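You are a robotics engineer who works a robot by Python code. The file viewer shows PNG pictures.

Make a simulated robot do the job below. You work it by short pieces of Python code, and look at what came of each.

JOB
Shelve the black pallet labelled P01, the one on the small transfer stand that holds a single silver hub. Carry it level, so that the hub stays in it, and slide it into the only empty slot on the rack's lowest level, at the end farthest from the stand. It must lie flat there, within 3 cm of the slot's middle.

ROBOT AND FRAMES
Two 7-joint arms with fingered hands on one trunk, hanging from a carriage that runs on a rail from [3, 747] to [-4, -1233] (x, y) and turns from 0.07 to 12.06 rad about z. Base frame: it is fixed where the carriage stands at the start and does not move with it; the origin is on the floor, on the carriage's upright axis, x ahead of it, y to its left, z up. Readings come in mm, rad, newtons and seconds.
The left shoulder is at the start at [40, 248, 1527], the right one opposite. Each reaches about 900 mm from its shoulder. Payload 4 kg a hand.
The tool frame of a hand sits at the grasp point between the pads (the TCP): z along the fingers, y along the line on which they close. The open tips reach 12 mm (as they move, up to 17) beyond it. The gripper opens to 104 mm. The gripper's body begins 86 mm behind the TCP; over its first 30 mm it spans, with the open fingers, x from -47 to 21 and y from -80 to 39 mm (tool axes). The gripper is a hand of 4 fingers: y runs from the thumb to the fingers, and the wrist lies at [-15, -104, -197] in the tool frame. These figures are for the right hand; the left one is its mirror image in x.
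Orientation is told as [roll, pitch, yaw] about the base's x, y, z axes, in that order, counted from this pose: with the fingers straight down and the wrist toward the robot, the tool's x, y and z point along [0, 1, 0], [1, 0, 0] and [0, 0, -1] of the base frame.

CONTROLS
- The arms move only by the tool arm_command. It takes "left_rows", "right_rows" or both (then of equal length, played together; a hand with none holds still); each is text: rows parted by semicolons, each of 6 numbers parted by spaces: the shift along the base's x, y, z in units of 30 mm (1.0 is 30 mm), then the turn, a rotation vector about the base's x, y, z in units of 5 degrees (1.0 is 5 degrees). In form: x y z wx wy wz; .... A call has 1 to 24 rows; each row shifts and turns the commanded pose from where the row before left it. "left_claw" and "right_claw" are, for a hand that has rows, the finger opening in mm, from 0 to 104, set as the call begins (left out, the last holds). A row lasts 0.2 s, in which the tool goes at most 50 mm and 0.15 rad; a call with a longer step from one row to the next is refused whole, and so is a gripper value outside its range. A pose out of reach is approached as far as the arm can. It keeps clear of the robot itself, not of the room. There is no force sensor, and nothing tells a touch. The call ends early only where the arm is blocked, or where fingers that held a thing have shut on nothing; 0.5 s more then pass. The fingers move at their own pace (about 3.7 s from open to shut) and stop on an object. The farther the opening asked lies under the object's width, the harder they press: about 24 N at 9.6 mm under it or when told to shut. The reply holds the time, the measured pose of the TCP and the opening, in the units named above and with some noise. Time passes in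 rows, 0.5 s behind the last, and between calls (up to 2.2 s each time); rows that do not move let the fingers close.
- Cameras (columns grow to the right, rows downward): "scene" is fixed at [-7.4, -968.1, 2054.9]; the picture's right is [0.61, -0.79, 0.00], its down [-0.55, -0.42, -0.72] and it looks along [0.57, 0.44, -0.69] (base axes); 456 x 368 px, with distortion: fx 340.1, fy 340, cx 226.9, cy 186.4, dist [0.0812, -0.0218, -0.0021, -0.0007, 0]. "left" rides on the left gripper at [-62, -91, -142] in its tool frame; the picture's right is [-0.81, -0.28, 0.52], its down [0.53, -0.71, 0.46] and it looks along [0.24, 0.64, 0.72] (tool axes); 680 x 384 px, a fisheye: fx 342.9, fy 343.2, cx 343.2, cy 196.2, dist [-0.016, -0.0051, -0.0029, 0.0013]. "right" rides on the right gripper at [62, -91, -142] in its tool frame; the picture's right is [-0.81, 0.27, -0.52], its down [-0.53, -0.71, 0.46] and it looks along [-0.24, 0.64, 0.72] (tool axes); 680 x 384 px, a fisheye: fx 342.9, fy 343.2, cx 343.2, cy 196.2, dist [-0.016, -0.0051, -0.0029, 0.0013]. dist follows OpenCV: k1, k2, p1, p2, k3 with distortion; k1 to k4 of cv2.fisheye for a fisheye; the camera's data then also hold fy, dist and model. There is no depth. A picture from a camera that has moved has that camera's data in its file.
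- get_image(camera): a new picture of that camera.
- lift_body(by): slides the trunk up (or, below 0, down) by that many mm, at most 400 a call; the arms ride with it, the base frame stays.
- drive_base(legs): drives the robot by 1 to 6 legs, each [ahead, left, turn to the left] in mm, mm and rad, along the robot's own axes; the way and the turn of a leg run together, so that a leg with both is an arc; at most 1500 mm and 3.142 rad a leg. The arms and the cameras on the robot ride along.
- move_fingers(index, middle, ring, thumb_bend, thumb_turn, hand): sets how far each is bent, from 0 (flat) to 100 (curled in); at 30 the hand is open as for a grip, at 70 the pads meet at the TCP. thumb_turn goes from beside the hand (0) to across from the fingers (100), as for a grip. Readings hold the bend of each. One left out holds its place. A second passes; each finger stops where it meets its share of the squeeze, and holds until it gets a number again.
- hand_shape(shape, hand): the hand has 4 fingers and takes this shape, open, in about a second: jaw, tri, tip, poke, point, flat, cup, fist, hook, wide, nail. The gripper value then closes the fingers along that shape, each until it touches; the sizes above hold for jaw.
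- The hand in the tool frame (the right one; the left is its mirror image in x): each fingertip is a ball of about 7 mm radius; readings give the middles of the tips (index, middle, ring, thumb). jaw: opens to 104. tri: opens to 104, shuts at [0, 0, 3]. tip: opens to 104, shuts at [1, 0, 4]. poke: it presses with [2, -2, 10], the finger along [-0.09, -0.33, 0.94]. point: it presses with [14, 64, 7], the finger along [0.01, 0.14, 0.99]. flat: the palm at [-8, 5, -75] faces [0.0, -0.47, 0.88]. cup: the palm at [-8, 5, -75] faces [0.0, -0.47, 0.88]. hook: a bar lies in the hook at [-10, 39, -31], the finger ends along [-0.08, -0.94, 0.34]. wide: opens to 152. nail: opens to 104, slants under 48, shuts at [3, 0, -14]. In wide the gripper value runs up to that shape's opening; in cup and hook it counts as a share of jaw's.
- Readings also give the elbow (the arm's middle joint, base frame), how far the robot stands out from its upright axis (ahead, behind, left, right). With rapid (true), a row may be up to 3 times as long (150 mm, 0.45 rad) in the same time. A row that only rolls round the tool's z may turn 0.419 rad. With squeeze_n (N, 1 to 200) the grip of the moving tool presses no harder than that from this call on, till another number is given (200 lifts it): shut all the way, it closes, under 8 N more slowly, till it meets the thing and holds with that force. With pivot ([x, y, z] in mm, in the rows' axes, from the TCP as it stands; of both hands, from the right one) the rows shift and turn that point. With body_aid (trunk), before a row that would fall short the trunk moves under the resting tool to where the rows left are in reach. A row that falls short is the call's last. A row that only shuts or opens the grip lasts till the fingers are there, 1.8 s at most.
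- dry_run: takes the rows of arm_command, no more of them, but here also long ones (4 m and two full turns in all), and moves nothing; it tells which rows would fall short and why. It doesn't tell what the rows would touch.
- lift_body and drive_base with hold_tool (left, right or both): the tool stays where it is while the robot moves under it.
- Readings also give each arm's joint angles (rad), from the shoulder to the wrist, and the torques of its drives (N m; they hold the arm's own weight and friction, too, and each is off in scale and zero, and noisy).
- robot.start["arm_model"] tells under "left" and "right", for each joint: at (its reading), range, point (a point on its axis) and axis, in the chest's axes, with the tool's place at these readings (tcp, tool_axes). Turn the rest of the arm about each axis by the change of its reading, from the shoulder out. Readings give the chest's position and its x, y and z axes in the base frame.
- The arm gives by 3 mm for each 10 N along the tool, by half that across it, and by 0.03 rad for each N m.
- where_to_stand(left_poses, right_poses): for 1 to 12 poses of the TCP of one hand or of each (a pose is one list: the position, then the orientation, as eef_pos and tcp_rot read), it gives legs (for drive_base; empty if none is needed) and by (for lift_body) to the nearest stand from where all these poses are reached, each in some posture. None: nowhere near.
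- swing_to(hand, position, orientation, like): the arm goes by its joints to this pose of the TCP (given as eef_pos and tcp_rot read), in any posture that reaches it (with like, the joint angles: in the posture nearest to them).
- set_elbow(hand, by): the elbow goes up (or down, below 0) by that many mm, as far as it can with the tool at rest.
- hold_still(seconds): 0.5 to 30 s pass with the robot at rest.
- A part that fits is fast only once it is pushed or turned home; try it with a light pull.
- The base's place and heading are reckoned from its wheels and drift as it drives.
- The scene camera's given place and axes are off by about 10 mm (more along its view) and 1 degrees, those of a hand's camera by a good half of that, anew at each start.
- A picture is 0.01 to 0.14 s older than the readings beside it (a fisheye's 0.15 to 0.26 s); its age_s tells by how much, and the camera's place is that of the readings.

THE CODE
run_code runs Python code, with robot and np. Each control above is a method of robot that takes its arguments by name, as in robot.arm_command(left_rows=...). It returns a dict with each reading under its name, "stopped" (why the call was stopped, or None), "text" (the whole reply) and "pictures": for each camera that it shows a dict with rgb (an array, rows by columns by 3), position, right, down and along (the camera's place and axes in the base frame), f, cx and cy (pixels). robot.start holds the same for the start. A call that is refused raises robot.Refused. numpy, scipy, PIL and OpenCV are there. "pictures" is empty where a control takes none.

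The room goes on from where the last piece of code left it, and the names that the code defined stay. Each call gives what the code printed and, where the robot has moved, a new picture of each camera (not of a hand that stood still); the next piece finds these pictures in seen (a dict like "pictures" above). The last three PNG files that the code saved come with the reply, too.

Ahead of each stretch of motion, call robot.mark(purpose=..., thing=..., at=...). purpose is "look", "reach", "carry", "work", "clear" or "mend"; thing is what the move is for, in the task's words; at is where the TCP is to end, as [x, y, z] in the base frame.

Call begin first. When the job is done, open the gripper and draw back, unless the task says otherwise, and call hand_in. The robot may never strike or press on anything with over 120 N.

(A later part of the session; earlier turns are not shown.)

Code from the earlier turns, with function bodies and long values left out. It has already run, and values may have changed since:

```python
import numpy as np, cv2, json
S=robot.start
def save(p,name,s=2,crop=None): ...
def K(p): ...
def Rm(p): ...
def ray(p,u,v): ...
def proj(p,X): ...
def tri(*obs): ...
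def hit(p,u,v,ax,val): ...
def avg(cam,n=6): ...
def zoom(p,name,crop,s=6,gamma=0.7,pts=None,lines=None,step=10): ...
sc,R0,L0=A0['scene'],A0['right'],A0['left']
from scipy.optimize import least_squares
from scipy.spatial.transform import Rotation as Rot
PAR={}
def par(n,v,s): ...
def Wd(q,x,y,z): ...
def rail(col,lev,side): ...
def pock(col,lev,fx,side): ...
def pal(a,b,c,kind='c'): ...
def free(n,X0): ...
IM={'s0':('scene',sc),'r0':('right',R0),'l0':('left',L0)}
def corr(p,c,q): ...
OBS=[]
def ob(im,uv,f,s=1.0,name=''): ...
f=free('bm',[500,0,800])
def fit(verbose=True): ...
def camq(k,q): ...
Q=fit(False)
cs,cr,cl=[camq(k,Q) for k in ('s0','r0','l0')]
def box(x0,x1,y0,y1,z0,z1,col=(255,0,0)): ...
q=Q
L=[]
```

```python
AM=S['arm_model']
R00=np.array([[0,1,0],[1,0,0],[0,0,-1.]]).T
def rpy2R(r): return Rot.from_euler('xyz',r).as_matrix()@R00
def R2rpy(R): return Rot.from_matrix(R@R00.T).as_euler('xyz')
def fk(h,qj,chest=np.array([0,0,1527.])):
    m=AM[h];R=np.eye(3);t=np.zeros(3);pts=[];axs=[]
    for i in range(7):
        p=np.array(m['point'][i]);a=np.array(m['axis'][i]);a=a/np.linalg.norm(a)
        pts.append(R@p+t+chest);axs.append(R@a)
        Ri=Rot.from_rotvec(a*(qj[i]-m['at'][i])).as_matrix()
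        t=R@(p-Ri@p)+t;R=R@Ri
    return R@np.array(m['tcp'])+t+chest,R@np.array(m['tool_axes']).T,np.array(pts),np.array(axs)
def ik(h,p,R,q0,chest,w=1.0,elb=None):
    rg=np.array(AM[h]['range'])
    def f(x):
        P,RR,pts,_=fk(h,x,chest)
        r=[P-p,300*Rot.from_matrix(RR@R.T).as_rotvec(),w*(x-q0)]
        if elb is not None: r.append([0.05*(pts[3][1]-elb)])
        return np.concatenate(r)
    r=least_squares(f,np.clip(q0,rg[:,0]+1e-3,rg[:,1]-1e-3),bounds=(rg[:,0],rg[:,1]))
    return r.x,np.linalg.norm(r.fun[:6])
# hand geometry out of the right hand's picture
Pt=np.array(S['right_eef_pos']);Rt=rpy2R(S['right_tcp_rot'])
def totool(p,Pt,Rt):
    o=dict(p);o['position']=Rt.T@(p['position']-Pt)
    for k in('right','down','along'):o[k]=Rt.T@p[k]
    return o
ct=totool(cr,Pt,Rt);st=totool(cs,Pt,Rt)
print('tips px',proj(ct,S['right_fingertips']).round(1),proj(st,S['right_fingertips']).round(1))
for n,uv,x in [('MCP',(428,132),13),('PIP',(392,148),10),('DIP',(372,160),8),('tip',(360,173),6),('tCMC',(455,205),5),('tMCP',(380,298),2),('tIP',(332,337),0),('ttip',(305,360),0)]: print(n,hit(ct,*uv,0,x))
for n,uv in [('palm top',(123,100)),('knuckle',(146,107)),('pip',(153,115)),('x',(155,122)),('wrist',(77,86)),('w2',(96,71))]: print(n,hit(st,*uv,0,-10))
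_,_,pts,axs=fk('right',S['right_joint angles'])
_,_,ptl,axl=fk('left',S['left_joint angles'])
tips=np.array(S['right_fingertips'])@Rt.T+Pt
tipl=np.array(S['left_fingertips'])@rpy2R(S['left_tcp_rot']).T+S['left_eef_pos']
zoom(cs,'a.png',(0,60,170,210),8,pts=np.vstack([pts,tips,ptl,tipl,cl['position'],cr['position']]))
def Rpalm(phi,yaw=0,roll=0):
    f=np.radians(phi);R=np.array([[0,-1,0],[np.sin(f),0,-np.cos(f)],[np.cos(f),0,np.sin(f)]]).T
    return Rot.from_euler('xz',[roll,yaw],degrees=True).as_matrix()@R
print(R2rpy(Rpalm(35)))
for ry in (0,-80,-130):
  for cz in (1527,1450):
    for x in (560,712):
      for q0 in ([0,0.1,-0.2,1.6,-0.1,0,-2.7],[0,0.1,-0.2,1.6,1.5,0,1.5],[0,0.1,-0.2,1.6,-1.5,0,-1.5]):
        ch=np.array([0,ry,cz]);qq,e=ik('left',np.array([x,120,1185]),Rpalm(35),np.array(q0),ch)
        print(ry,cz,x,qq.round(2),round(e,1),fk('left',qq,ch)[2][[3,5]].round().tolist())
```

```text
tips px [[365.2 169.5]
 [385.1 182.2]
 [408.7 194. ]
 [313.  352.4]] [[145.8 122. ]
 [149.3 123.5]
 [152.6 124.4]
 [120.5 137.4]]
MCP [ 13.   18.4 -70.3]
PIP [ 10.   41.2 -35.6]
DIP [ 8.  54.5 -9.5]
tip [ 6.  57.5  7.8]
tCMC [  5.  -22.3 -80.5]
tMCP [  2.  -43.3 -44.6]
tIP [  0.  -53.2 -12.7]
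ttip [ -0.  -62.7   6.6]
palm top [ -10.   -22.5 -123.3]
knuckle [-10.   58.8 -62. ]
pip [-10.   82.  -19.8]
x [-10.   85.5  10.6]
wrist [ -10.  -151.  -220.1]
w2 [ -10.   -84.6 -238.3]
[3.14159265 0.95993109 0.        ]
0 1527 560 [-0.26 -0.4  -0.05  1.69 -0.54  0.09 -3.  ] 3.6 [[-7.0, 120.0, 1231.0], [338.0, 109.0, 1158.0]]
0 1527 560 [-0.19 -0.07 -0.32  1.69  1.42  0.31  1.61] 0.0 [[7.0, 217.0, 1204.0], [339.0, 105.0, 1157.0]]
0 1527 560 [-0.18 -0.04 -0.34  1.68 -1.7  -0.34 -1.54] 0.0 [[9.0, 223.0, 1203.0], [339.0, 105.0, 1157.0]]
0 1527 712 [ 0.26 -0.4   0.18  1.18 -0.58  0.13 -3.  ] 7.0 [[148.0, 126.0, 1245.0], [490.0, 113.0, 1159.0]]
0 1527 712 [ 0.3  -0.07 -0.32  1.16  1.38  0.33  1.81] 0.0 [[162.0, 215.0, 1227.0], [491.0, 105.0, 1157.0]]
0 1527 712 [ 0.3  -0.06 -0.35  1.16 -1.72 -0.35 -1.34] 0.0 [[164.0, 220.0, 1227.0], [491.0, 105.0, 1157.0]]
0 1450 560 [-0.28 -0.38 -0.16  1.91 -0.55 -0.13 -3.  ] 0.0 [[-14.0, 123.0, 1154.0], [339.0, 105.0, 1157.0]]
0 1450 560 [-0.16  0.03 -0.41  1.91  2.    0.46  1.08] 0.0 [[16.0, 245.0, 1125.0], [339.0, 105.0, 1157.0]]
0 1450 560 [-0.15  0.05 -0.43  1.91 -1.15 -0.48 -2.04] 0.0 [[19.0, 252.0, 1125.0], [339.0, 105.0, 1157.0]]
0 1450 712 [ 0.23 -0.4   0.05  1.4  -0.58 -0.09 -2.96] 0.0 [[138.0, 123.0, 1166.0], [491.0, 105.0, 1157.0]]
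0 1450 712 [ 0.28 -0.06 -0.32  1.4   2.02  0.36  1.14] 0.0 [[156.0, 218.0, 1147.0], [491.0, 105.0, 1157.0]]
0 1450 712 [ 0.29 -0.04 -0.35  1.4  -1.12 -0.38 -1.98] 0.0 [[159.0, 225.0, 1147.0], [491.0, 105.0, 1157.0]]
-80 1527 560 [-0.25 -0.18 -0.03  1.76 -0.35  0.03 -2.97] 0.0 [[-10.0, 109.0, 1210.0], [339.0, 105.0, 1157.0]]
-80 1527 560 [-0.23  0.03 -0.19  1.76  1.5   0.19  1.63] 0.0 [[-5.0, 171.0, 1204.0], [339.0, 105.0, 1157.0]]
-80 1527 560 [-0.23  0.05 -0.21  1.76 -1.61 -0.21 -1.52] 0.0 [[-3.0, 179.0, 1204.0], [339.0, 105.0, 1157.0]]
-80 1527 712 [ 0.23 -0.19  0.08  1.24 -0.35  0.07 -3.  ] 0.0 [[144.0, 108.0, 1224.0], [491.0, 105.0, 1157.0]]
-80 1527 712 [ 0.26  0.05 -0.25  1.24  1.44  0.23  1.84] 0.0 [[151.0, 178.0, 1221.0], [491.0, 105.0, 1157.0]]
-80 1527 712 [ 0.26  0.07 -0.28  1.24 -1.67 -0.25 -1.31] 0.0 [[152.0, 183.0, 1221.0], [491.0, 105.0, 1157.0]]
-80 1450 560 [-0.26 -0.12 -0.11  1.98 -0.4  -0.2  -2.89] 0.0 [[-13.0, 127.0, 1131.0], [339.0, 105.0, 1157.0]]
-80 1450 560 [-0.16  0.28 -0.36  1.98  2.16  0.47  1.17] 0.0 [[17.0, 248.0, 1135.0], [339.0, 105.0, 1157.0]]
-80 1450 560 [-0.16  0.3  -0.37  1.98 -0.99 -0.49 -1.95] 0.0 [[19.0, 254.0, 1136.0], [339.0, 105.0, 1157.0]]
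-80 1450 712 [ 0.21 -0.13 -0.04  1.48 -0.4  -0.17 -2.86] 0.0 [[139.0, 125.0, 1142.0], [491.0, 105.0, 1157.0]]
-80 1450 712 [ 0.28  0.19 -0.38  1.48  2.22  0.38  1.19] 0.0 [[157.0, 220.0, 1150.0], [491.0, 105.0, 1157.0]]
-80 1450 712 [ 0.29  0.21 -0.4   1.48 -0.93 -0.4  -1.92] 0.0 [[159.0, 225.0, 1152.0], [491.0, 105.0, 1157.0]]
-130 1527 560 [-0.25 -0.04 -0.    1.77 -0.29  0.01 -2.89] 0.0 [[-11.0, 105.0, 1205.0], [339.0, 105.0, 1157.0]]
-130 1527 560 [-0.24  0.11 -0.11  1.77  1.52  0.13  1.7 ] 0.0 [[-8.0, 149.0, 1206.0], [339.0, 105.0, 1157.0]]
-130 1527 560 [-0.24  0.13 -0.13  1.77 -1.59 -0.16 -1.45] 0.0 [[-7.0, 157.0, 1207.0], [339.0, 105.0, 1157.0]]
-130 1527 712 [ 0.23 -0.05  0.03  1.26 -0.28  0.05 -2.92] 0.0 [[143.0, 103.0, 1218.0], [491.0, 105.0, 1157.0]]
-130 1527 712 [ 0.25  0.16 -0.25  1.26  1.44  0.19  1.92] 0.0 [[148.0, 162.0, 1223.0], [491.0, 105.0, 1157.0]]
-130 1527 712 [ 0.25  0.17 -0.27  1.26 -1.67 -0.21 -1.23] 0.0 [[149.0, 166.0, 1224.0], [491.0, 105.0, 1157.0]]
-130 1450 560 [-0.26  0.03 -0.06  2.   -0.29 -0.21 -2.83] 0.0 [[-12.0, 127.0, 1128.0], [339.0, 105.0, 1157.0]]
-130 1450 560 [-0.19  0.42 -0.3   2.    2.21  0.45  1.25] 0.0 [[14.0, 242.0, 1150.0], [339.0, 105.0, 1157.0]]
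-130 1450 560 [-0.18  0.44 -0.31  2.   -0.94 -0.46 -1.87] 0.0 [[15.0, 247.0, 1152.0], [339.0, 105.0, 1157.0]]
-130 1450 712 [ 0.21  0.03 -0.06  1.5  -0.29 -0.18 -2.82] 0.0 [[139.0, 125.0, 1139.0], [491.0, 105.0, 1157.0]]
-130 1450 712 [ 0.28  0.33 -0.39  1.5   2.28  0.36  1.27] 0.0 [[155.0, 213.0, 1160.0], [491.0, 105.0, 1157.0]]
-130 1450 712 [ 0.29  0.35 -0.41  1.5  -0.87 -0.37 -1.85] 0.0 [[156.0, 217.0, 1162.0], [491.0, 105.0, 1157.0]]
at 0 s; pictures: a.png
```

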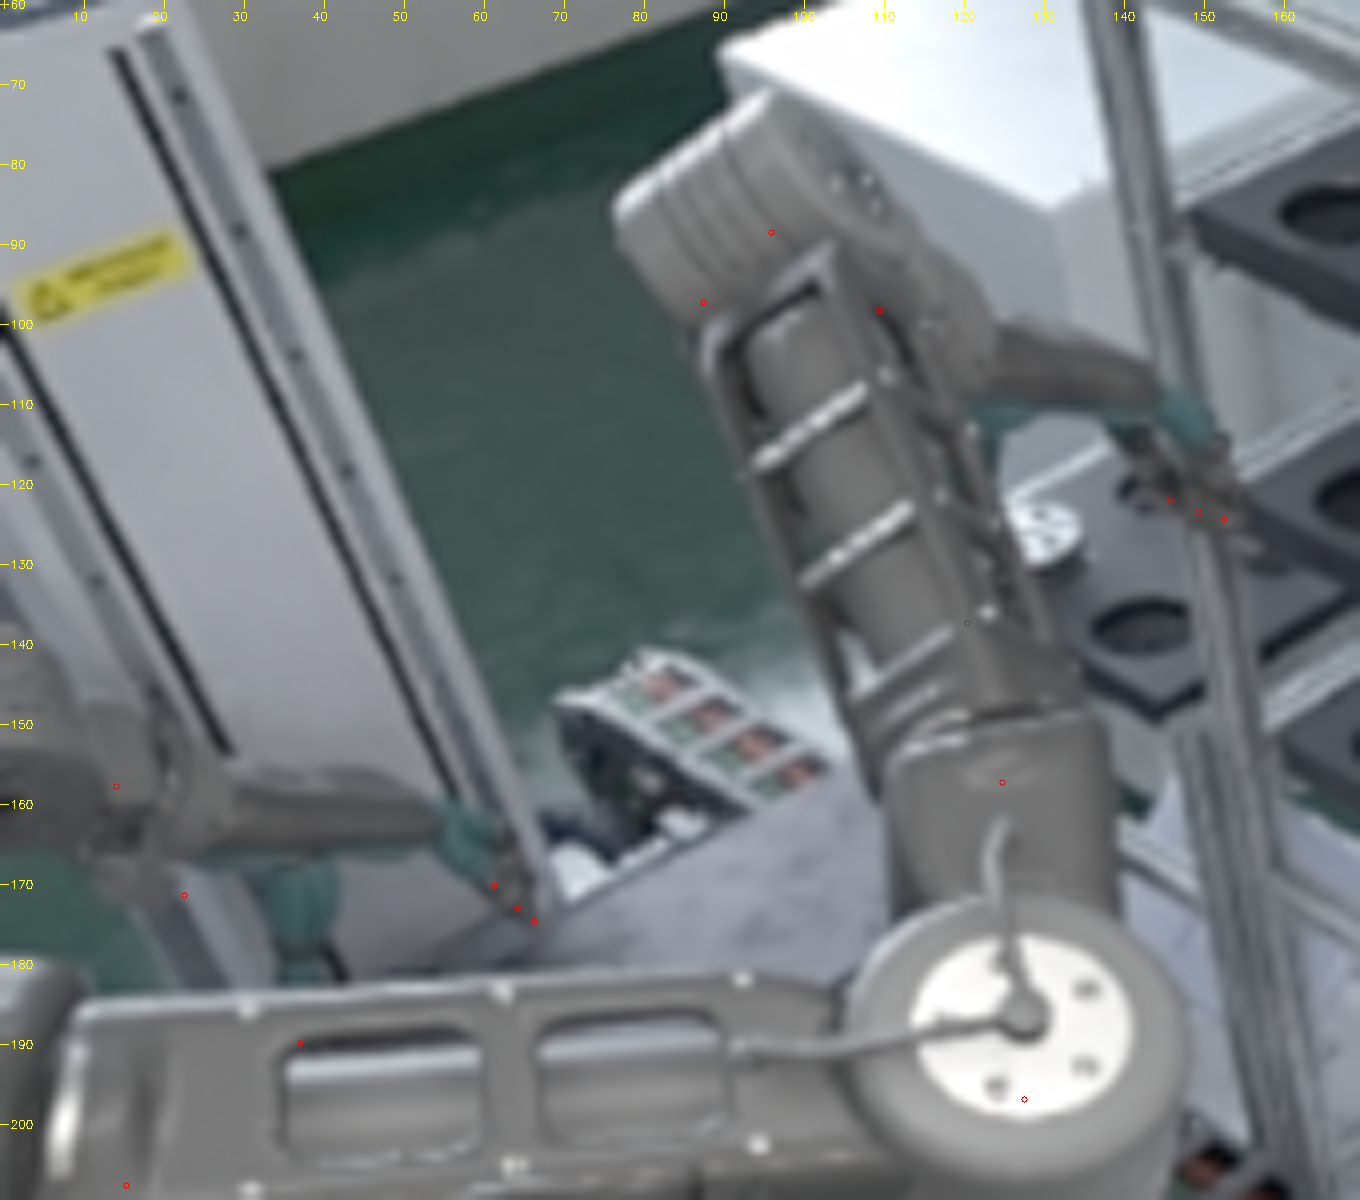

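```python
def rows_from(poses,P,R):
    out=[]
    for p,r in poses:
        d=(np.array(p)-P)/30;w=np.degrees(Rot.from_matrix(r@R.T).as_rotvec())/5
        out.append(' '.join(f'{v:.4f}' for v in np.r_[d,w]));P=np.array(p);R=r
    return '; '.join(out)
WR=np.array([15,-104,-197.])
SPH={'thumbopen':([0,-60,2],9),'thumb':([0,15,-5],9),'thumbIP':([0,-15,-25],14),'idx':([-12,85,-5],8),'ring':([32,85,-8],8),'kn1':([-14,20,-68],14),'kn2':([36,22,-68],14),'cam':([-62,-91,-142],28),'wrist':(WR,58)}
Pl=np.array(S['left_eef_pos']);Rl=rpy2R(S['left_tcp_rot'])
Rg=Rpalm(32,10)
rv=Rot.from_matrix(Rg@Rl.T).as_rotvec();ang=np.linalg.norm(rv);ax=rv/ang
if ax[0]<0: ax=-ax;ang=2*np.pi-ang
print(ax,np.degrees(ang))
Ppre=np.array([595,126,1205.])
w0=Pl+Rl@WR;w1=Ppre+Rg@WR;print(w0,w1)
N=24
vel=np.ones(N);vel[0]=.45;vel[1]=.8;vel[-1]=.5;vel[-2]=.85
sr=np.cumsum(vel)/vel.sum();print('max step',ang/vel.sum())
sm=lambda t:(lambda u:u*u*(3-2*u))(np.clip(t,0,1))
poses=[];qj=np.array(S['left_joint angles']);ch=np.array(S['chest position'])
for i in range(N):
    t=(i+1)/N
    R=Rot.from_rotvec(ax*ang*sr[i]).as_matrix()@Rl
    w=w0+(w1-w0)*np.array([sm(t),sm(t/0.42),sm((t-.2)/.8)])+np.array([0,-14,0])*np.sin(np.pi*t)**2
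    p=w-R@WR;poses.append((p,R))
    qj,e=ik('left',p,R,qj,ch)
    pp={k:(p+R@np.array(c),r) for k,(c,r) in SPH.items()}
    lo=min((c[2]-r,k) for k,(c,r) in pp.items());hi=max((c[1]+r,k,round(c[0])) for k,(c,r) in pp.items() if k!='thumbopen')
    print(i,p.round(),qj.round(2),fk('left',qj,ch)[2][3].round(),round(lo[0]),lo[1],round(hi[0]),hi[1:],pp['thumbopen'][0].round())
rows1=rows_from(poses,Pl,Rl)
print(robot.dry_run(left_rows=rows1)['text'])
```

```text
[ 0.87202321  0.07673151 -0.48341265] 175.18430993434404
[ 246.085052    182.89599252 1328.8       ] [ 378.80301329   72.64723892 1188.80290695]
max step 0.13528951354816438
0 [ 350.  172. 1131.] [-0.39  0.3  -0.35  2.43 -0.18 -1.39  0.41] [ -53.  334. 1225.] 1120 thumbopen 238 ('wrist', 247) [ 290.  174. 1129.]
1 [ 350.  177. 1130.] [-0.36  0.32 -0.39  2.42 -0.23 -1.44  0.36] [ -43.  340. 1224.] 1120 thumbopen 229 ('wrist', 249) [ 290.  182. 1129.]
2 [ 352.  180. 1130.] [-0.31  0.34 -0.45  2.4  -0.29 -1.49  0.29] [ -28.  344. 1222.] 1121 idx 215 ('wrist', 252) [ 292.  189. 1131.]
3 [ 356.  181. 1133.] [-0.25  0.35 -0.52  2.37 -0.36 -1.55  0.22] [ -11.  345. 1218.] 1119 idx 199 ('wrist', 256) [ 297.  193. 1136.]
4 [ 362.  179. 1138.] [-0.18  0.35 -0.59  2.34 -0.42 -1.61  0.14] [   9.  343. 1215.] 1119 idx 189 ('ring', 452) [ 304.  195. 1142.]
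5 [ 370.  177. 1143.] [-0.11  0.34 -0.66  2.3  -0.48 -1.67  0.06] [  29.  340. 1213.] 1119 idx 181 ('thumbIP', 355) [ 314.  196. 1150.]
6 [ 380.  174. 1147.] [-0.05  0.33 -0.72  2.25 -0.52 -1.71 -0.02] [  48.  336. 1212.] 1118 idx 177 ('thumbIP', 364) [ 325.  196. 1158.]
7 [ 391.  173. 1152.] [ 0.02  0.33 -0.78  2.2  -0.56 -1.74 -0.11] [  67.  334. 1212.] 1117 idx 174 ('thumbIP', 375) [ 338.  197. 1165.]
8 [ 404.  175. 1156.] [ 0.07  0.34 -0.83  2.15 -0.59 -1.75 -0.19] [  83.  335. 1214.] 1116 idx 175 ('thumbIP', 387) [ 352.  200. 1173.]
9 [ 418.  180. 1161.] [ 0.12  0.35 -0.86  2.11 -0.61 -1.75 -0.28] [  98.  339. 1218.] 1115 idx 179 ('thumbIP', 400) [ 368.  206. 1181.]
10 [ 433.  187. 1165.] [ 0.17  0.38 -0.9   2.07 -0.63 -1.74 -0.36] [ 111.  346. 1223.] 1113 idx 185 ('thumb', 444) [ 385.  214. 1189.]
11 [ 449.  193. 1169.] [ 0.21  0.4  -0.93  2.03 -0.64 -1.73 -0.44] [ 123.  351. 1228.] 1112 idx 191 ('thumb', 458) [ 403.  220. 1197.]
12 [ 465.  197. 1173.] [ 0.26  0.41 -0.97  1.98 -0.66 -1.7  -0.53] [ 135.  357. 1233.] 1111 idx 195 ('thumb', 474) [ 421.  223. 1205.]
13 [ 481.  199. 1177.] [ 0.3   0.43 -1.01  1.94 -0.67 -1.68 -0.6 ] [ 146.  361. 1239.] 1110 idx 197 ('thumb', 489) [ 439.  224. 1212.]
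14 [ 497.  199. 1181.] [ 0.34  0.44 -1.05  1.89 -0.69 -1.64 -0.68] [ 157.  364. 1244.] 1109 idx 198 ('thumb', 505) [ 457.  222. 1219.]
15 [ 513.  197. 1185.] [ 0.38  0.45 -1.09  1.85 -0.71 -1.61 -0.76] [ 167.  367. 1250.] 1109 idx 197 ('thumb', 520) [ 475.  218. 1226.]
16 [ 528.  193. 1188.] [ 0.42  0.46 -1.13  1.81 -0.72 -1.57 -0.84] [ 176.  369. 1255.] 1109 idx 194 ('thumb', 534) [ 492.  212. 1232.]
17 [ 543.  188. 1191.] [ 0.46  0.47 -1.17  1.77 -0.74 -1.53 -0.92] [ 185.  371. 1261.] 1110 idx 190 ('thumb', 548) [ 508.  203. 1238.]
18 [ 556.  180. 1194.] [ 0.5   0.48 -1.21  1.73 -0.76 -1.49 -1.  ] [ 193.  372. 1266.] 1111 idx 186 ('cam', 378) [ 523.  192. 1243.]
19 [ 568.  170. 1197.] [ 0.53  0.48 -1.25  1.7  -0.77 -1.45 -1.08] [ 201.  373. 1271.] 1112 idx 189 ('cam', 389) [ 536.  179. 1247.]
20 [ 578.  159. 1200.] [ 0.56  0.48 -1.29  1.67 -0.78 -1.41 -1.16] [ 208.  373. 1276.] 1115 idx 190 ('cam', 399) [ 547.  164. 1251.]
21 [ 587.  146. 1202.] [ 0.6   0.48 -1.33  1.65 -0.79 -1.37 -1.24] [ 215.  373. 1281.] 1118 idx 190 ('cam', 408) [ 556.  146. 1254.]
22 [ 592.  134. 1204.] [ 0.62  0.49 -1.37  1.63 -0.8  -1.34 -1.32] [ 221.  374. 1285.] 1120 idx 188 ('cam', 415) [ 563.  131. 1256.]
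23 [ 595.  126. 1205.] [ 0.64  0.49 -1.39  1.63 -0.8  -1.32 -1.37] [ 224.  374. 1288.] 1121 ring 186 ('cam', 418) [ 565.  121. 1257.]
every row is in reach
left fingertips at the last pose, as now bent (base frame): [[627.0, 138.0, 1157.0], [632.0, 121.0, 1156.0], [632.0, 104.0, 1153.0], [567.0, 121.0, 1255.0]]
at 0 s; pictures: scene
```

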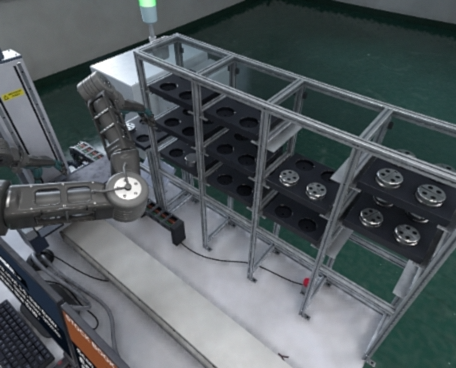

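```python
SPH['idx']=([-6,59,4],8);SPH['ring']=([28,60,0],8)
def dbox(p,lo,hi): return np.linalg.norm(np.maximum(np.maximum(np.array(lo)-p,p-np.array(hi)),0))
BOX={'plate':([225,40,1000],[672,186,1098]),'tower':([290,236,750],[465,400,1580]),'mon':([75,-800,750],[115,260,1110]),'rack':([678,-1095,750],[890,-38,1600]),'stand':([682,-18,750],[890,238,1170])}
def clear(qj,ch):
    P,R,pts,_=fk('left',qj,ch)
    sp={k:(P+R@np.array(c),r) for k,(c,r) in SPH.items()}
    for t in np.linspace(0,1,8): sp[f'fa{t:.1f}']=(pts[3]+(pts[5]-pts[3])*t,55)
    return {b:min((round(dbox(c,*B)-r),k) for k,(c,r) in sp.items()) for b,B in BOX.items()},P
q0=np.array(S['left_joint angles'])
for ry,eb in ((0,170),(-100,150)):
    ch=np.array([0,ry,1526.]);q1,e=ik('left',Ppre,Rg,np.array([-0.1,-0.1,-0.2,1.6,-1.3,-0.4,-1.8]),ch,elb=eb)
    print(ry,q1.round(2),e,fk('left',q1,ch)[2][3].round())
    for t in np.linspace(0,1,11):
        c,P=clear(q0+(q1-q0)*t,ch);print(round(t,1),P.round(),c)
    qq=q1
    for t in np.linspace(0,1,4)[1:]:
        qq,e=ik('left',Ppre+t*np.array([110,0,-20]),Rg,qq,ch);print(qq.round(2),fk('left',qq,ch)[2][3].round(),clear(qq,ch)[0])
```

```text
0 [-0.09 -0.22 -0.28  1.63 -1.55 -0.45 -1.82] 0.0029716000659105696 [  40.  170. 1210.]
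0.0 [ 351.  168. 1130.] {'plate': (20, 'idx'), 'tower': (10, 'wrist'), 'mon': (100, 'fa0.3'), 'rack': (326, 'idx'), 'stand': (263, 'ring')}
0.1 [ 385.  193. 1123.] {'plate': (15, 'thumbopen'), 'tower': (5, 'wrist'), 'mon': (86, 'fa0.3'), 'rack': (313, 'idx'), 'stand': (227, 'ring')}
0.2 [ 415.  215. 1121.] {'plate': (16, 'idx'), 'tower': (-5, 'thumbopen'), 'mon': (74, 'fa0.3'), 'rack': (305, 'idx'), 'stand': (196, 'ring')}
0.3 [ 442.  234. 1124.] {'plate': (23, 'idx'), 'tower': (-9, 'thumbopen'), 'mon': (65, 'fa0.3'), 'rack': (299, 'idx'), 'stand': (169, 'ring')}
0.4 [ 468.  247. 1133.] {'plate': (31, 'idx'), 'tower': (-14, 'thumbIP'), 'mon': (57, 'fa0.3'), 'rack': (294, 'idx'), 'stand': (145, 'ring')}
0.5 [ 492.  252. 1145.] {'plate': (30, 'cam'), 'tower': (-11, 'thumbIP'), 'mon': (52, 'fa0.3'), 'rack': (280, 'kn2'), 'stand': (124, 'ring')}
0.6 [ 515.  248. 1159.] {'plate': (28, 'cam'), 'tower': (-2, 'thumbopen'), 'mon': (47, 'fa0.1'), 'rack': (257, 'kn2'), 'stand': (104, 'ring')}
0.7 [ 537.  233. 1174.] {'plate': (30, 'kn1'), 'tower': (13, 'cam'), 'mon': (42, 'fa0.1'), 'rack': (233, 'kn2'), 'stand': (86, 'ring')}
0.8 [ 559.  207. 1188.] {'plate': (31, 'kn1'), 'tower': (14, 'cam'), 'mon': (40, 'fa0.1'), 'rack': (208, 'kn2'), 'stand': (70, 'ring')}
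0.9 [ 578.  171. 1199.] {'plate': (34, 'kn1'), 'tower': (26, 'cam'), 'mon': (40, 'fa0.1'), 'rack': (178, 'ring'), 'stand': (55, 'ring')}
1.0 [ 595.  126. 1205.] {'plate': (33, 'wrist'), 'tower': (50, 'cam'), 'mon': (41, 'fa0.3'), 'rack': (141, 'ring'), 'stand': (43, 'ring')}
[ 0.03 -0.21 -0.26  1.49 -1.56 -0.45 -1.76] [  78.  172. 1211.] {'plate': (26, 'wrist'), 'tower': (50, 'cam'), 'mon': (43, 'fa0.1'), 'rack': (134, 'kn2'), 'stand': (6, 'ring')}
[ 0.15 -0.2  -0.25  1.34 -1.59 -0.46 -1.67] [ 117.  176. 1218.] {'plate': (19, 'wrist'), 'tower': (53, 'fa0.4'), 'mon': (53, 'fa0.0'), 'rack': (116, 'kn2'), 'stand': (-8, 'idx')}
[ 0.29 -0.18 -0.26  1.16 -1.64 -0.49 -1.55] [ 158.  182. 1230.] {'plate': (13, 'wrist'), 'tower': (38, 'fa0.3'), 'mon': (72, 'fa0.0'), 'rack': (107, 'kn2'), 'stand': (-9, 'thumb')}
-100 [-0.11  0.03 -0.22  1.74 -1.22 -0.42 -1.91] 0.0031924281312424225 [  34.  150. 1200.]
0.0 [ 351.   68. 1130.] {'plate': (20, 'idx'), 'tower': (101, 'wrist'), 'mon': (97, 'fa0.3'), 'rack': (278, 'idx'), 'stand': (263, 'ring')}
0.1 [ 383.   94. 1125.] {'plate': (12, 'thumbopen'), 'tower': (97, 'fa0.9'), 'mon': (87, 'fa0.3'), 'rack': (257, 'idx'), 'stand': (228, 'ring')}
0.2 [ 414.  120. 1125.] {'plate': (11, 'thumbopen'), 'tower': (88, 'thumbopen'), 'mon': (78, 'fa0.3'), 'rack': (241, 'idx'), 'stand': (197, 'ring')}
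0.3 [ 442.  143. 1129.] {'plate': (18, 'idx'), 'tower': (56, 'thumbopen'), 'mon': (69, 'fa0.3'), 'rack': (231, 'idx'), 'stand': (169, 'ring')}
0.4 [ 469.  162. 1138.] {'plate': (20, 'idx'), 'tower': (31, 'thumbopen'), 'mon': (62, 'fa0.3'), 'rack': (224, 'idx'), 'stand': (145, 'ring')}
0.5 [ 494.  175. 1151.] {'plate': (24, 'idx'), 'tower': (15, 'thumbopen'), 'mon': (56, 'fa0.3'), 'rack': (213, 'ring'), 'stand': (123, 'ring')}
0.6 [ 517.  181. 1166.] {'plate': (29, 'idx'), 'tower': (13, 'thumbopen'), 'mon': (50, 'fa0.1'), 'rack': (202, 'ring'), 'stand': (104, 'ring')}
0.7 [ 539.  179. 1180.] {'plate': (35, 'idx'), 'tower': (36, 'thumbopen'), 'mon': (44, 'fa0.1'), 'rack': (189, 'ring'), 'stand': (86, 'ring')}
0.8 [ 559.  169. 1193.] {'plate': (36, 'kn1'), 'tower': (45, 'cam'), 'mon': (39, 'fa0.1'), 'rack': (174, 'ring'), 'stand': (70, 'ring')}
0.9 [ 578.  151. 1202.] {'plate': (37, 'kn1'), 'tower': (43, 'cam'), 'mon': (36, 'fa0.1'), 'rack': (159, 'ring'), 'stand': (56, 'ring')}
1.0 [ 595.  126. 1205.] {'plate': (33, 'wrist'), 'tower': (50, 'cam'), 'mon': (34, 'fa0.1'), 'rack': (141, 'ring'), 'stand': (43, 'ring')}
[ 0.    0.01 -0.21  1.61 -1.26 -0.4  -1.87] [  70.  145. 1201.] {'plate': (26, 'wrist'), 'tower': (50, 'cam'), 'mon': (34, 'fa0.1'), 'rack': (134, 'kn2'), 'stand': (6, 'ring')}
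[ 0.11 -0.   -0.2   1.46 -1.32 -0.38 -1.79] [ 107.  141. 1207.] {'plate': (19, 'wrist'), 'tower': (55, 'cam'), 'mon': (42, 'fa0.0'), 'rack': (116, 'kn2'), 'stand': (-8, 'idx')}
[ 0.24 -0.   -0.21  1.29 -1.42 -0.38 -1.65] [ 146.  141. 1218.] {'plate': (13, 'wrist'), 'tower': (68, 'fa0.3'), 'mon': (57, 'fa0.0'), 'rack': (107, 'kn2'), 'stand': (-9, 'thumb')}
at 0 s; pictures: none, as the robot has not moved
```

```python
def show(r,keys=('stopped','t','left_eef_pos','left_tcp_rot','left_opening','left_bend','left_fingertips','left_joint angles','left_joint torques','left_elbow','right_eef_pos','robot x, y, heading','chest position')):
    for k in keys:
        if k in r: print(k,':',r[k])
robot.mark(purpose='reach',thing='black pallet P01 on the transfer stand',at=[595,126,1205])
r=robot.drive_base(legs=[[0,-120,0]]);print(r['text'])
```

```text
t: 1.4
left_eef_pos: [349.5, 48.2, 1131.5]
left_tcp_rot: [0.0, 0.0, -0.001]
left_opening: 103.5
left_shape: jaw
left_bend: [30.0, 30.0, 30.0, 30.0, 97.0]
left_fingertips: [[-6.1, 58.3, 3.4], [10.8, 59.6, 4.7], [28.0, 60.4, -0.7], [-0.5, -59.3, 1.9]]
left_joint angles: [-0.408, 0.284, -0.326, 2.431, -0.152, -1.361, 0.436]
left_joint torques: [2.22, 0.88, 1.03, 7.66, -0.31, 0.61, 0.0]
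left_elbow: [-56.0, 211.8, 1227.6]
right_eef_pos: [570.6, -242.2, 1382.8]
right_tcp_rot: [-0.002, 0.0, -0.002]
right_opening: 103.7
right_shape: jaw
right_bend: [30.0, 30.0, 30.0, 30.0, 97.0]
right_fingertips: [[5.3, 57.7, 3.0], [-10.7, 59.0, 3.3], [-28.0, 59.1, -0.2], [-0.5, -58.9, 2.0]]
right_joint angles: [1.265, 0.658, -1.07, 1.895, -2.295, 1.627, -2.119]
right_joint torques: [18.06, 0.4, 9.21, 1.46, -0.56, -0.22, 0.02]
right_elbow: [303.4, -547.0, 1460.0]
trunk travel left (down, up): [-649.0, 114.0]
robot x, y, heading: [0.4, -121.0, -0.003]
stands out: [648.0, 136.0, 398.0, 502.0]
chest position: [-0.0, -119.3, 1528.2]
chest axes: [[1.0, -0.0023, 0.0], [0.0023, 1.0, -0.0002], [0.0, 0.0002, 1.0]]
at 1 s; pictures: scene, right, left
```

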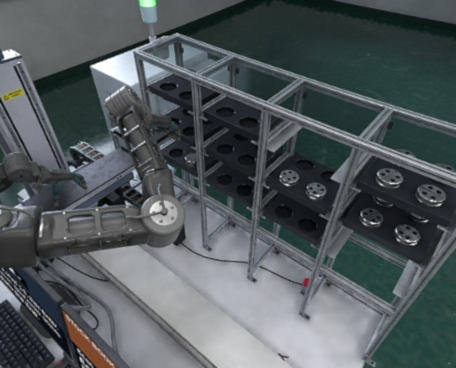

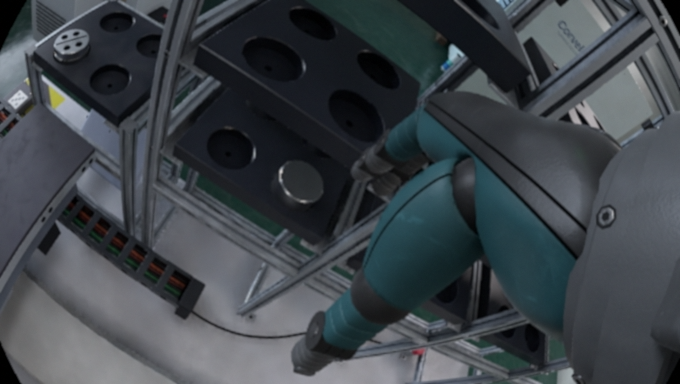

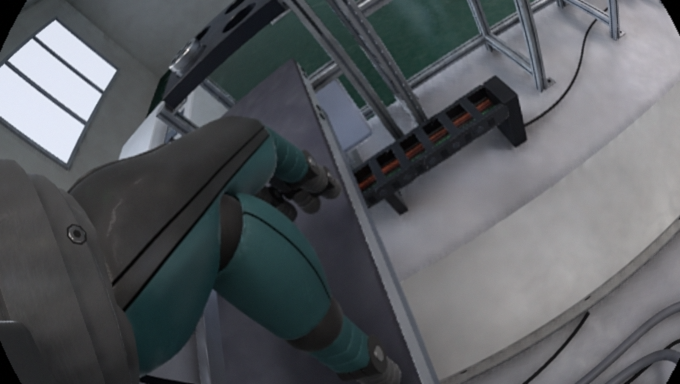

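```python
st1=r
A1={c:avg(c) for c in ('scene','right','left')}
IM['r1']=('right',A1['right']);IM['l1']=('left',A1['left']);IM['s1']=('scene',A1['scene'])
def mpts(q): return np.array([pal(a,b,c)(q) for a in(-1,1) for b in (-1,1) for c in (0,1)]+[pal(a,b,0,'p')(q) for a in(-1,1) for b in (-1,1)]+[Wd(q,q['plx'],q[k],q['plz']) for k in('ply0','ply1')])
zoom(camq('r1',Q),'a.png',(0,0,200,180),7,pts=mpts(Q))
zoom(camq('l1',Q),'b.png',(140,0,340,140),7,pts=mpts(Q))
zoom(camq('r1',Q),'c.png',(150,0,450,330),4)
```

```text
at 1 s; pictures: a.png, b.png, c.png
```

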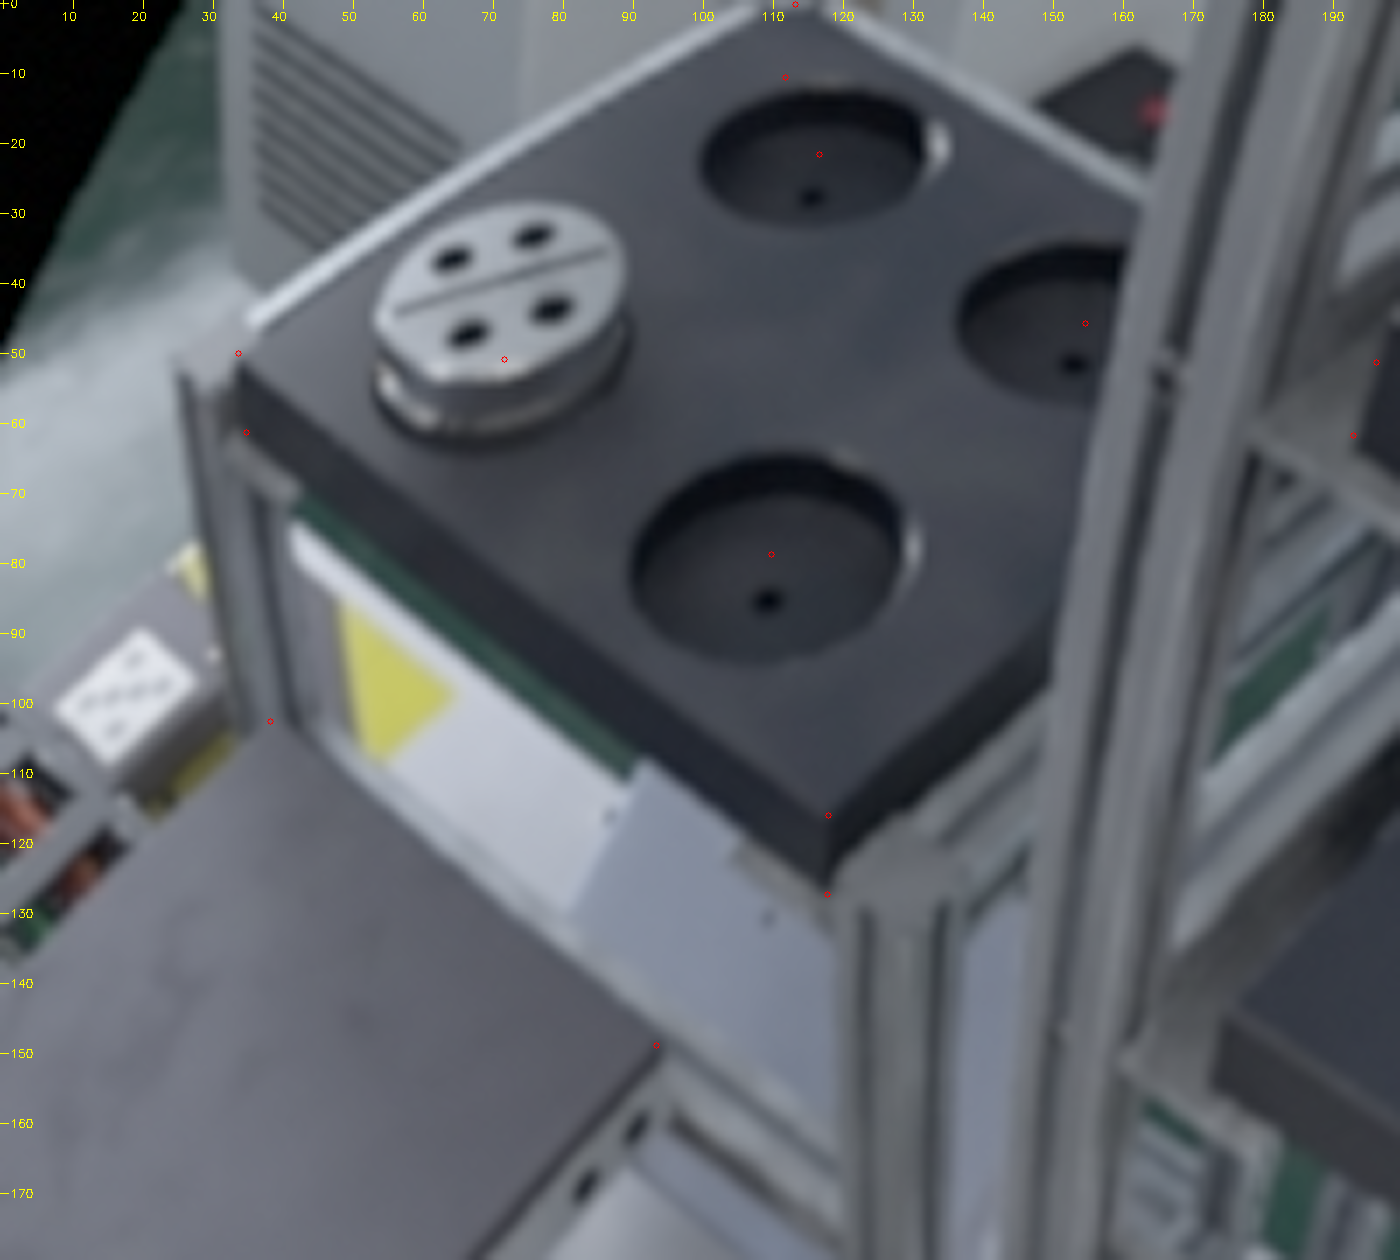

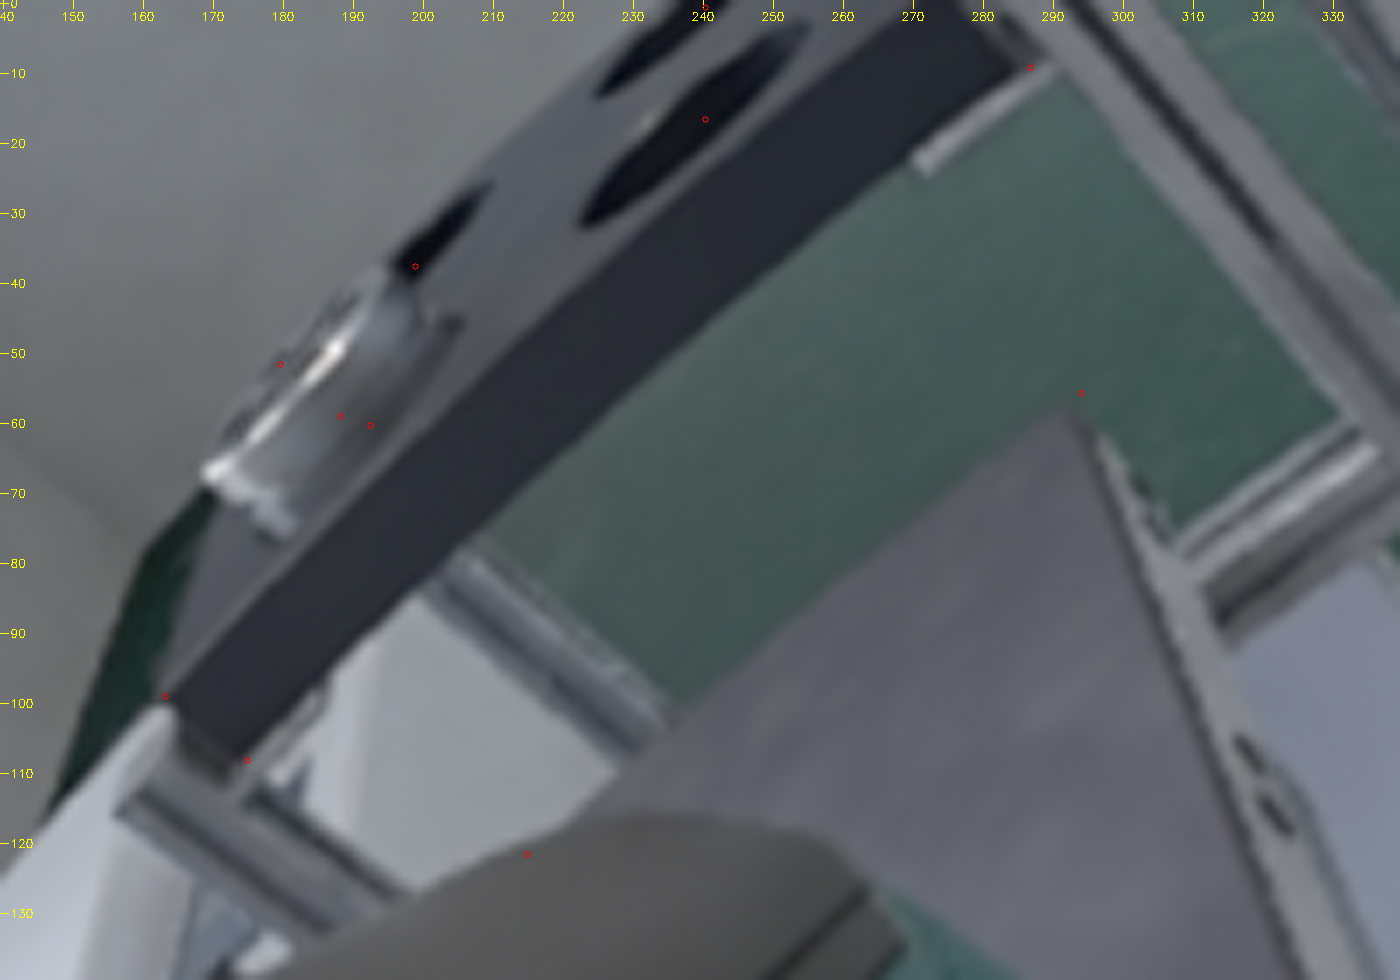

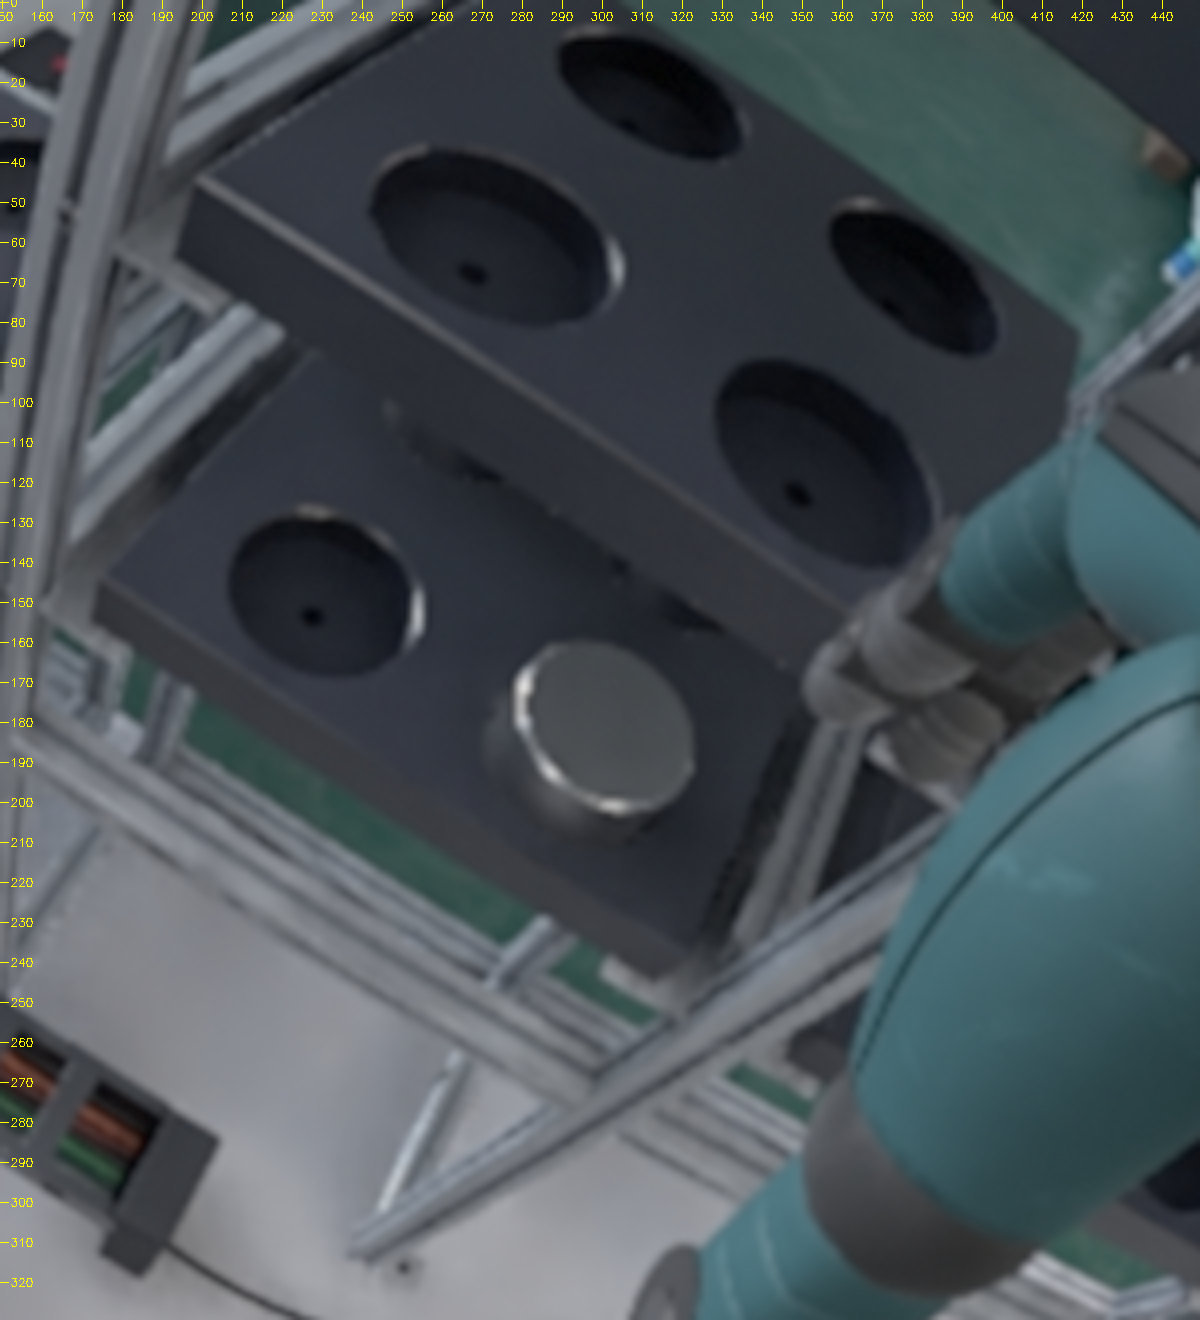

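```python
for im,uv,k in [('r1',(34,51.5),(-1,1,0)),('r1',(35,62),(-1,1,1)),('r1',(117.8,115.5),(-1,-1,0)),('r1',(117.5,126.5),(-1,-1,1)),('l1',(163,98.5),(-1,1,0)),('l1',(174.5,108.5),(-1,1,1)),('l1',(286.3,9.3),(-1,-1,1))]: ob(im,uv,pal(*k),1.1,'c'+str(k))
for im,uv,k in [('r1',(110,79),(-1,-1,0)),('r1',(117,21.7),(1,1,0)),('l1',(239,17.3),(-1,-1,0))]: ob(im,uv,pal(*k,'p'),0.9,'pp'+str(k))
plL=lambda q:Wd(q,q['plx'],q['ply1'],q['plz']);plR=lambda q:Wd(q,q['plx'],q['ply0'],q['plz'])
ob('r1',(38.5,102),plL,1.3,'plL');ob('r1',(94,148.5),plR,1.2,'plR');ob('l1',(291.5,57.5),plR,1,'plR')
ob('r1',(182.5,163.5),rail(1,1,1),1.2,'ra');ob('r1',(301,238.5),rail(1,1,-1),1.2,'rb')
ob('r1',(231,147),pock(1,1,-1,1),2.5,'pa')
Q=fit()
Pl=np.array(st1['left_eef_pos']);Rl=rpy2R(st1['left_tcp_rot'])
rv=Rot.from_matrix(Rg@Rl.T).as_rotvec();ang=np.linalg.norm(rv);ax=rv/ang
M=0.45*WR
w0=Pl+Rl@M;w1=Ppre+Rg@M
poses=[];qj=np.array(st1['left_joint angles']);ch=np.array(st1['chest position'])
worst={b:(999,'') for b in BOX}
for i in range(N):
    t=sr[i]
    R=Rot.from_rotvec(ax*ang*t).as_matrix()@Rl
    w=w0+(w1-w0)*t+np.array([0,0,22])*np.sin(np.pi*t**0.7)
    p=w-R@M;poses.append((p,R))
    qj,e=ik('left',p,R,qj,ch);c,_=clear(qj,ch)
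    for b in BOX: worst[b]=min(worst[b],c[b]+(i,))
print(worst,[p.round().tolist() for p,R in poses[::3]])
ok=min(v[0] for v in worst.values())>=12
if ok:
    r=robot.arm_command(left_rows=rows_from(poses[:12],Pl,Rl));show(r)
    c,_=clear(np.array(r['left_joint angles']),np.array(r['chest position']));print(c)
    CMD=poses[11]
    if r['stopped'] is None and r['left_elbow'][1]<260 and r['left_elbow'][2]>1185:
        r=robot.arm_command(left_rows=rows_from(poses[12:],*poses[11]));show(r);CMD=poses[-1]
```

```text
scener0=-0.003738±0.0045; scenet0=8.3±6.7; scener1=-0.004886±0.0045; scenet1=-2.3±6.3; scener2=-0.01332±0.0043; scenet2=-6.7±9.5; rightr0=-0.002814±0.0046; rightt0=-1.9±3.7; rightr1=-0.005427±0.0047; rightt1=6.7±4.4; rightr2=0.0002586±0.0036; rightt2=-1.3±4.9; leftr0=0.005515±0.0058; leftt0=-4.9±4.1; leftr1=-0.00813±0.0055; leftt1=-2.5±3.7; leftr2=0.001228±0.0045; leftt2=3.5±5.0; psi=-0.008023±0.0046; xr=691.3±5.2; yc=-181.4±4.0; pitch=256.2±2.1; g=87.2±0.7; z1=1168.8±5.4; dz=145.5±1.3; W=203.7±1.4; D=177.0±2.2; T=22.8±0.9; px=98.6±1.6; py=92.0±1.2; X=781.6±5.3; Y=114.1±4.1; Z=1169.9±4.9; yaw=-0.008314±0.0065; xp=783.7±5.7; ztab=750.0±200.0; ztop=1560.0±200.0; plx=668.6±5.1; plz=1097.9±4.9; ply0=43.3±4.0; ply1=182.6±4.2; plx0=228.3±4.7; ch0=666.5±5.9; ch1=-201.1±4.7; ch2=870.1±6.9; ci0=607.2±5.6; ci1=-201.1±4.6; ci2=868.7±6.8; cj0=607.7±6.0; cj1=-201.8±4.8; cj2=747.5±8.0; bm0=687.4±6.4; bm1=-332.0±5.4; bm2=752.4±8.2
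rms 0.48914260377349256
r0 c(1, -1, 0) [257.  94.] [ 0.7 -3.3]
{'plate': (24, 'idx', 0), 'tower': (-26, 'fa0.4', 23), 'mon': (64, 'fa0.0', 6), 'rack': (141, 'ring', 23), 'stand': (43, 'ring', 23)} [[353.0, 52.0, 1135.0], [376.0, 79.0, 1145.0], [405.0, 107.0, 1156.0], [437.0, 128.0, 1168.0], [473.0, 142.0, 1182.0], [510.0, 147.0, 1194.0], [547.0, 144.0, 1203.0], [581.0, 133.0, 1206.0]]
at 1 s; pictures: none, as the robot has not moved
```

```python
qj=np.array(st1['left_joint angles'])
for i in range(12): qj,e=ik('left',*poses[i],qj,ch)
c,_=clear(qj,ch);print(c,fk('left',qj,ch)[2][3].round())
assert min(v[0] for v in c.values())>15
r=robot.arm_command(left_rows=rows_from(poses[:12],Pl,Rl));show(r);CMD=poses[11]
print(clear(np.array(r['left_joint angles']),np.array(r['chest position']))[0],CMD[0])
```

```text
{'plate': (37, 'idx'), 'tower': (58, 'fa0.4'), 'mon': (87, 'fa0.0'), 'rack': (210, 'ring'), 'stand': (151, 'ring')} [ 112.  283. 1250.]
stopped : None
t : 4.2
left_eef_pos : [463.6, 137.9, 1175.1]
left_tcp_rot : [1.263, 0.504, -0.497]
left_opening : 103.5
left_bend : [30.0, 30.0, 30.0, 30.0, 97.0]
left_fingertips : [[-6.1, 58.3, 3.4], [10.8, 59.6, 4.7], [28.0, 60.4, -0.7], [-0.5, -59.3, 1.9]]
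left_joint angles : [0.19, 0.564, -0.827, 2.098, -0.524, -1.648, -0.443]
left_joint torques : [9.94, 2.74, 4.67, 6.55, -0.92, 0.12, 0.01]
left_elbow : [116.1, 283.0, 1251.4]
right_eef_pos : [570.4, -242.6, 1382.5]
robot x, y, heading : [0.4, -121.5, -0.003]
chest position : [-0.2, -119.6, 1528.1]
{'plate': (38, 'idx'), 'tower': (57, 'fa0.4'), 'mon': (88, 'fa0.0'), 'rack': (209, 'ring'), 'stand': (150, 'ring')} [ 461.02498384  138.6800504  1177.54922278]
at 4 s; pictures: scene, left
```

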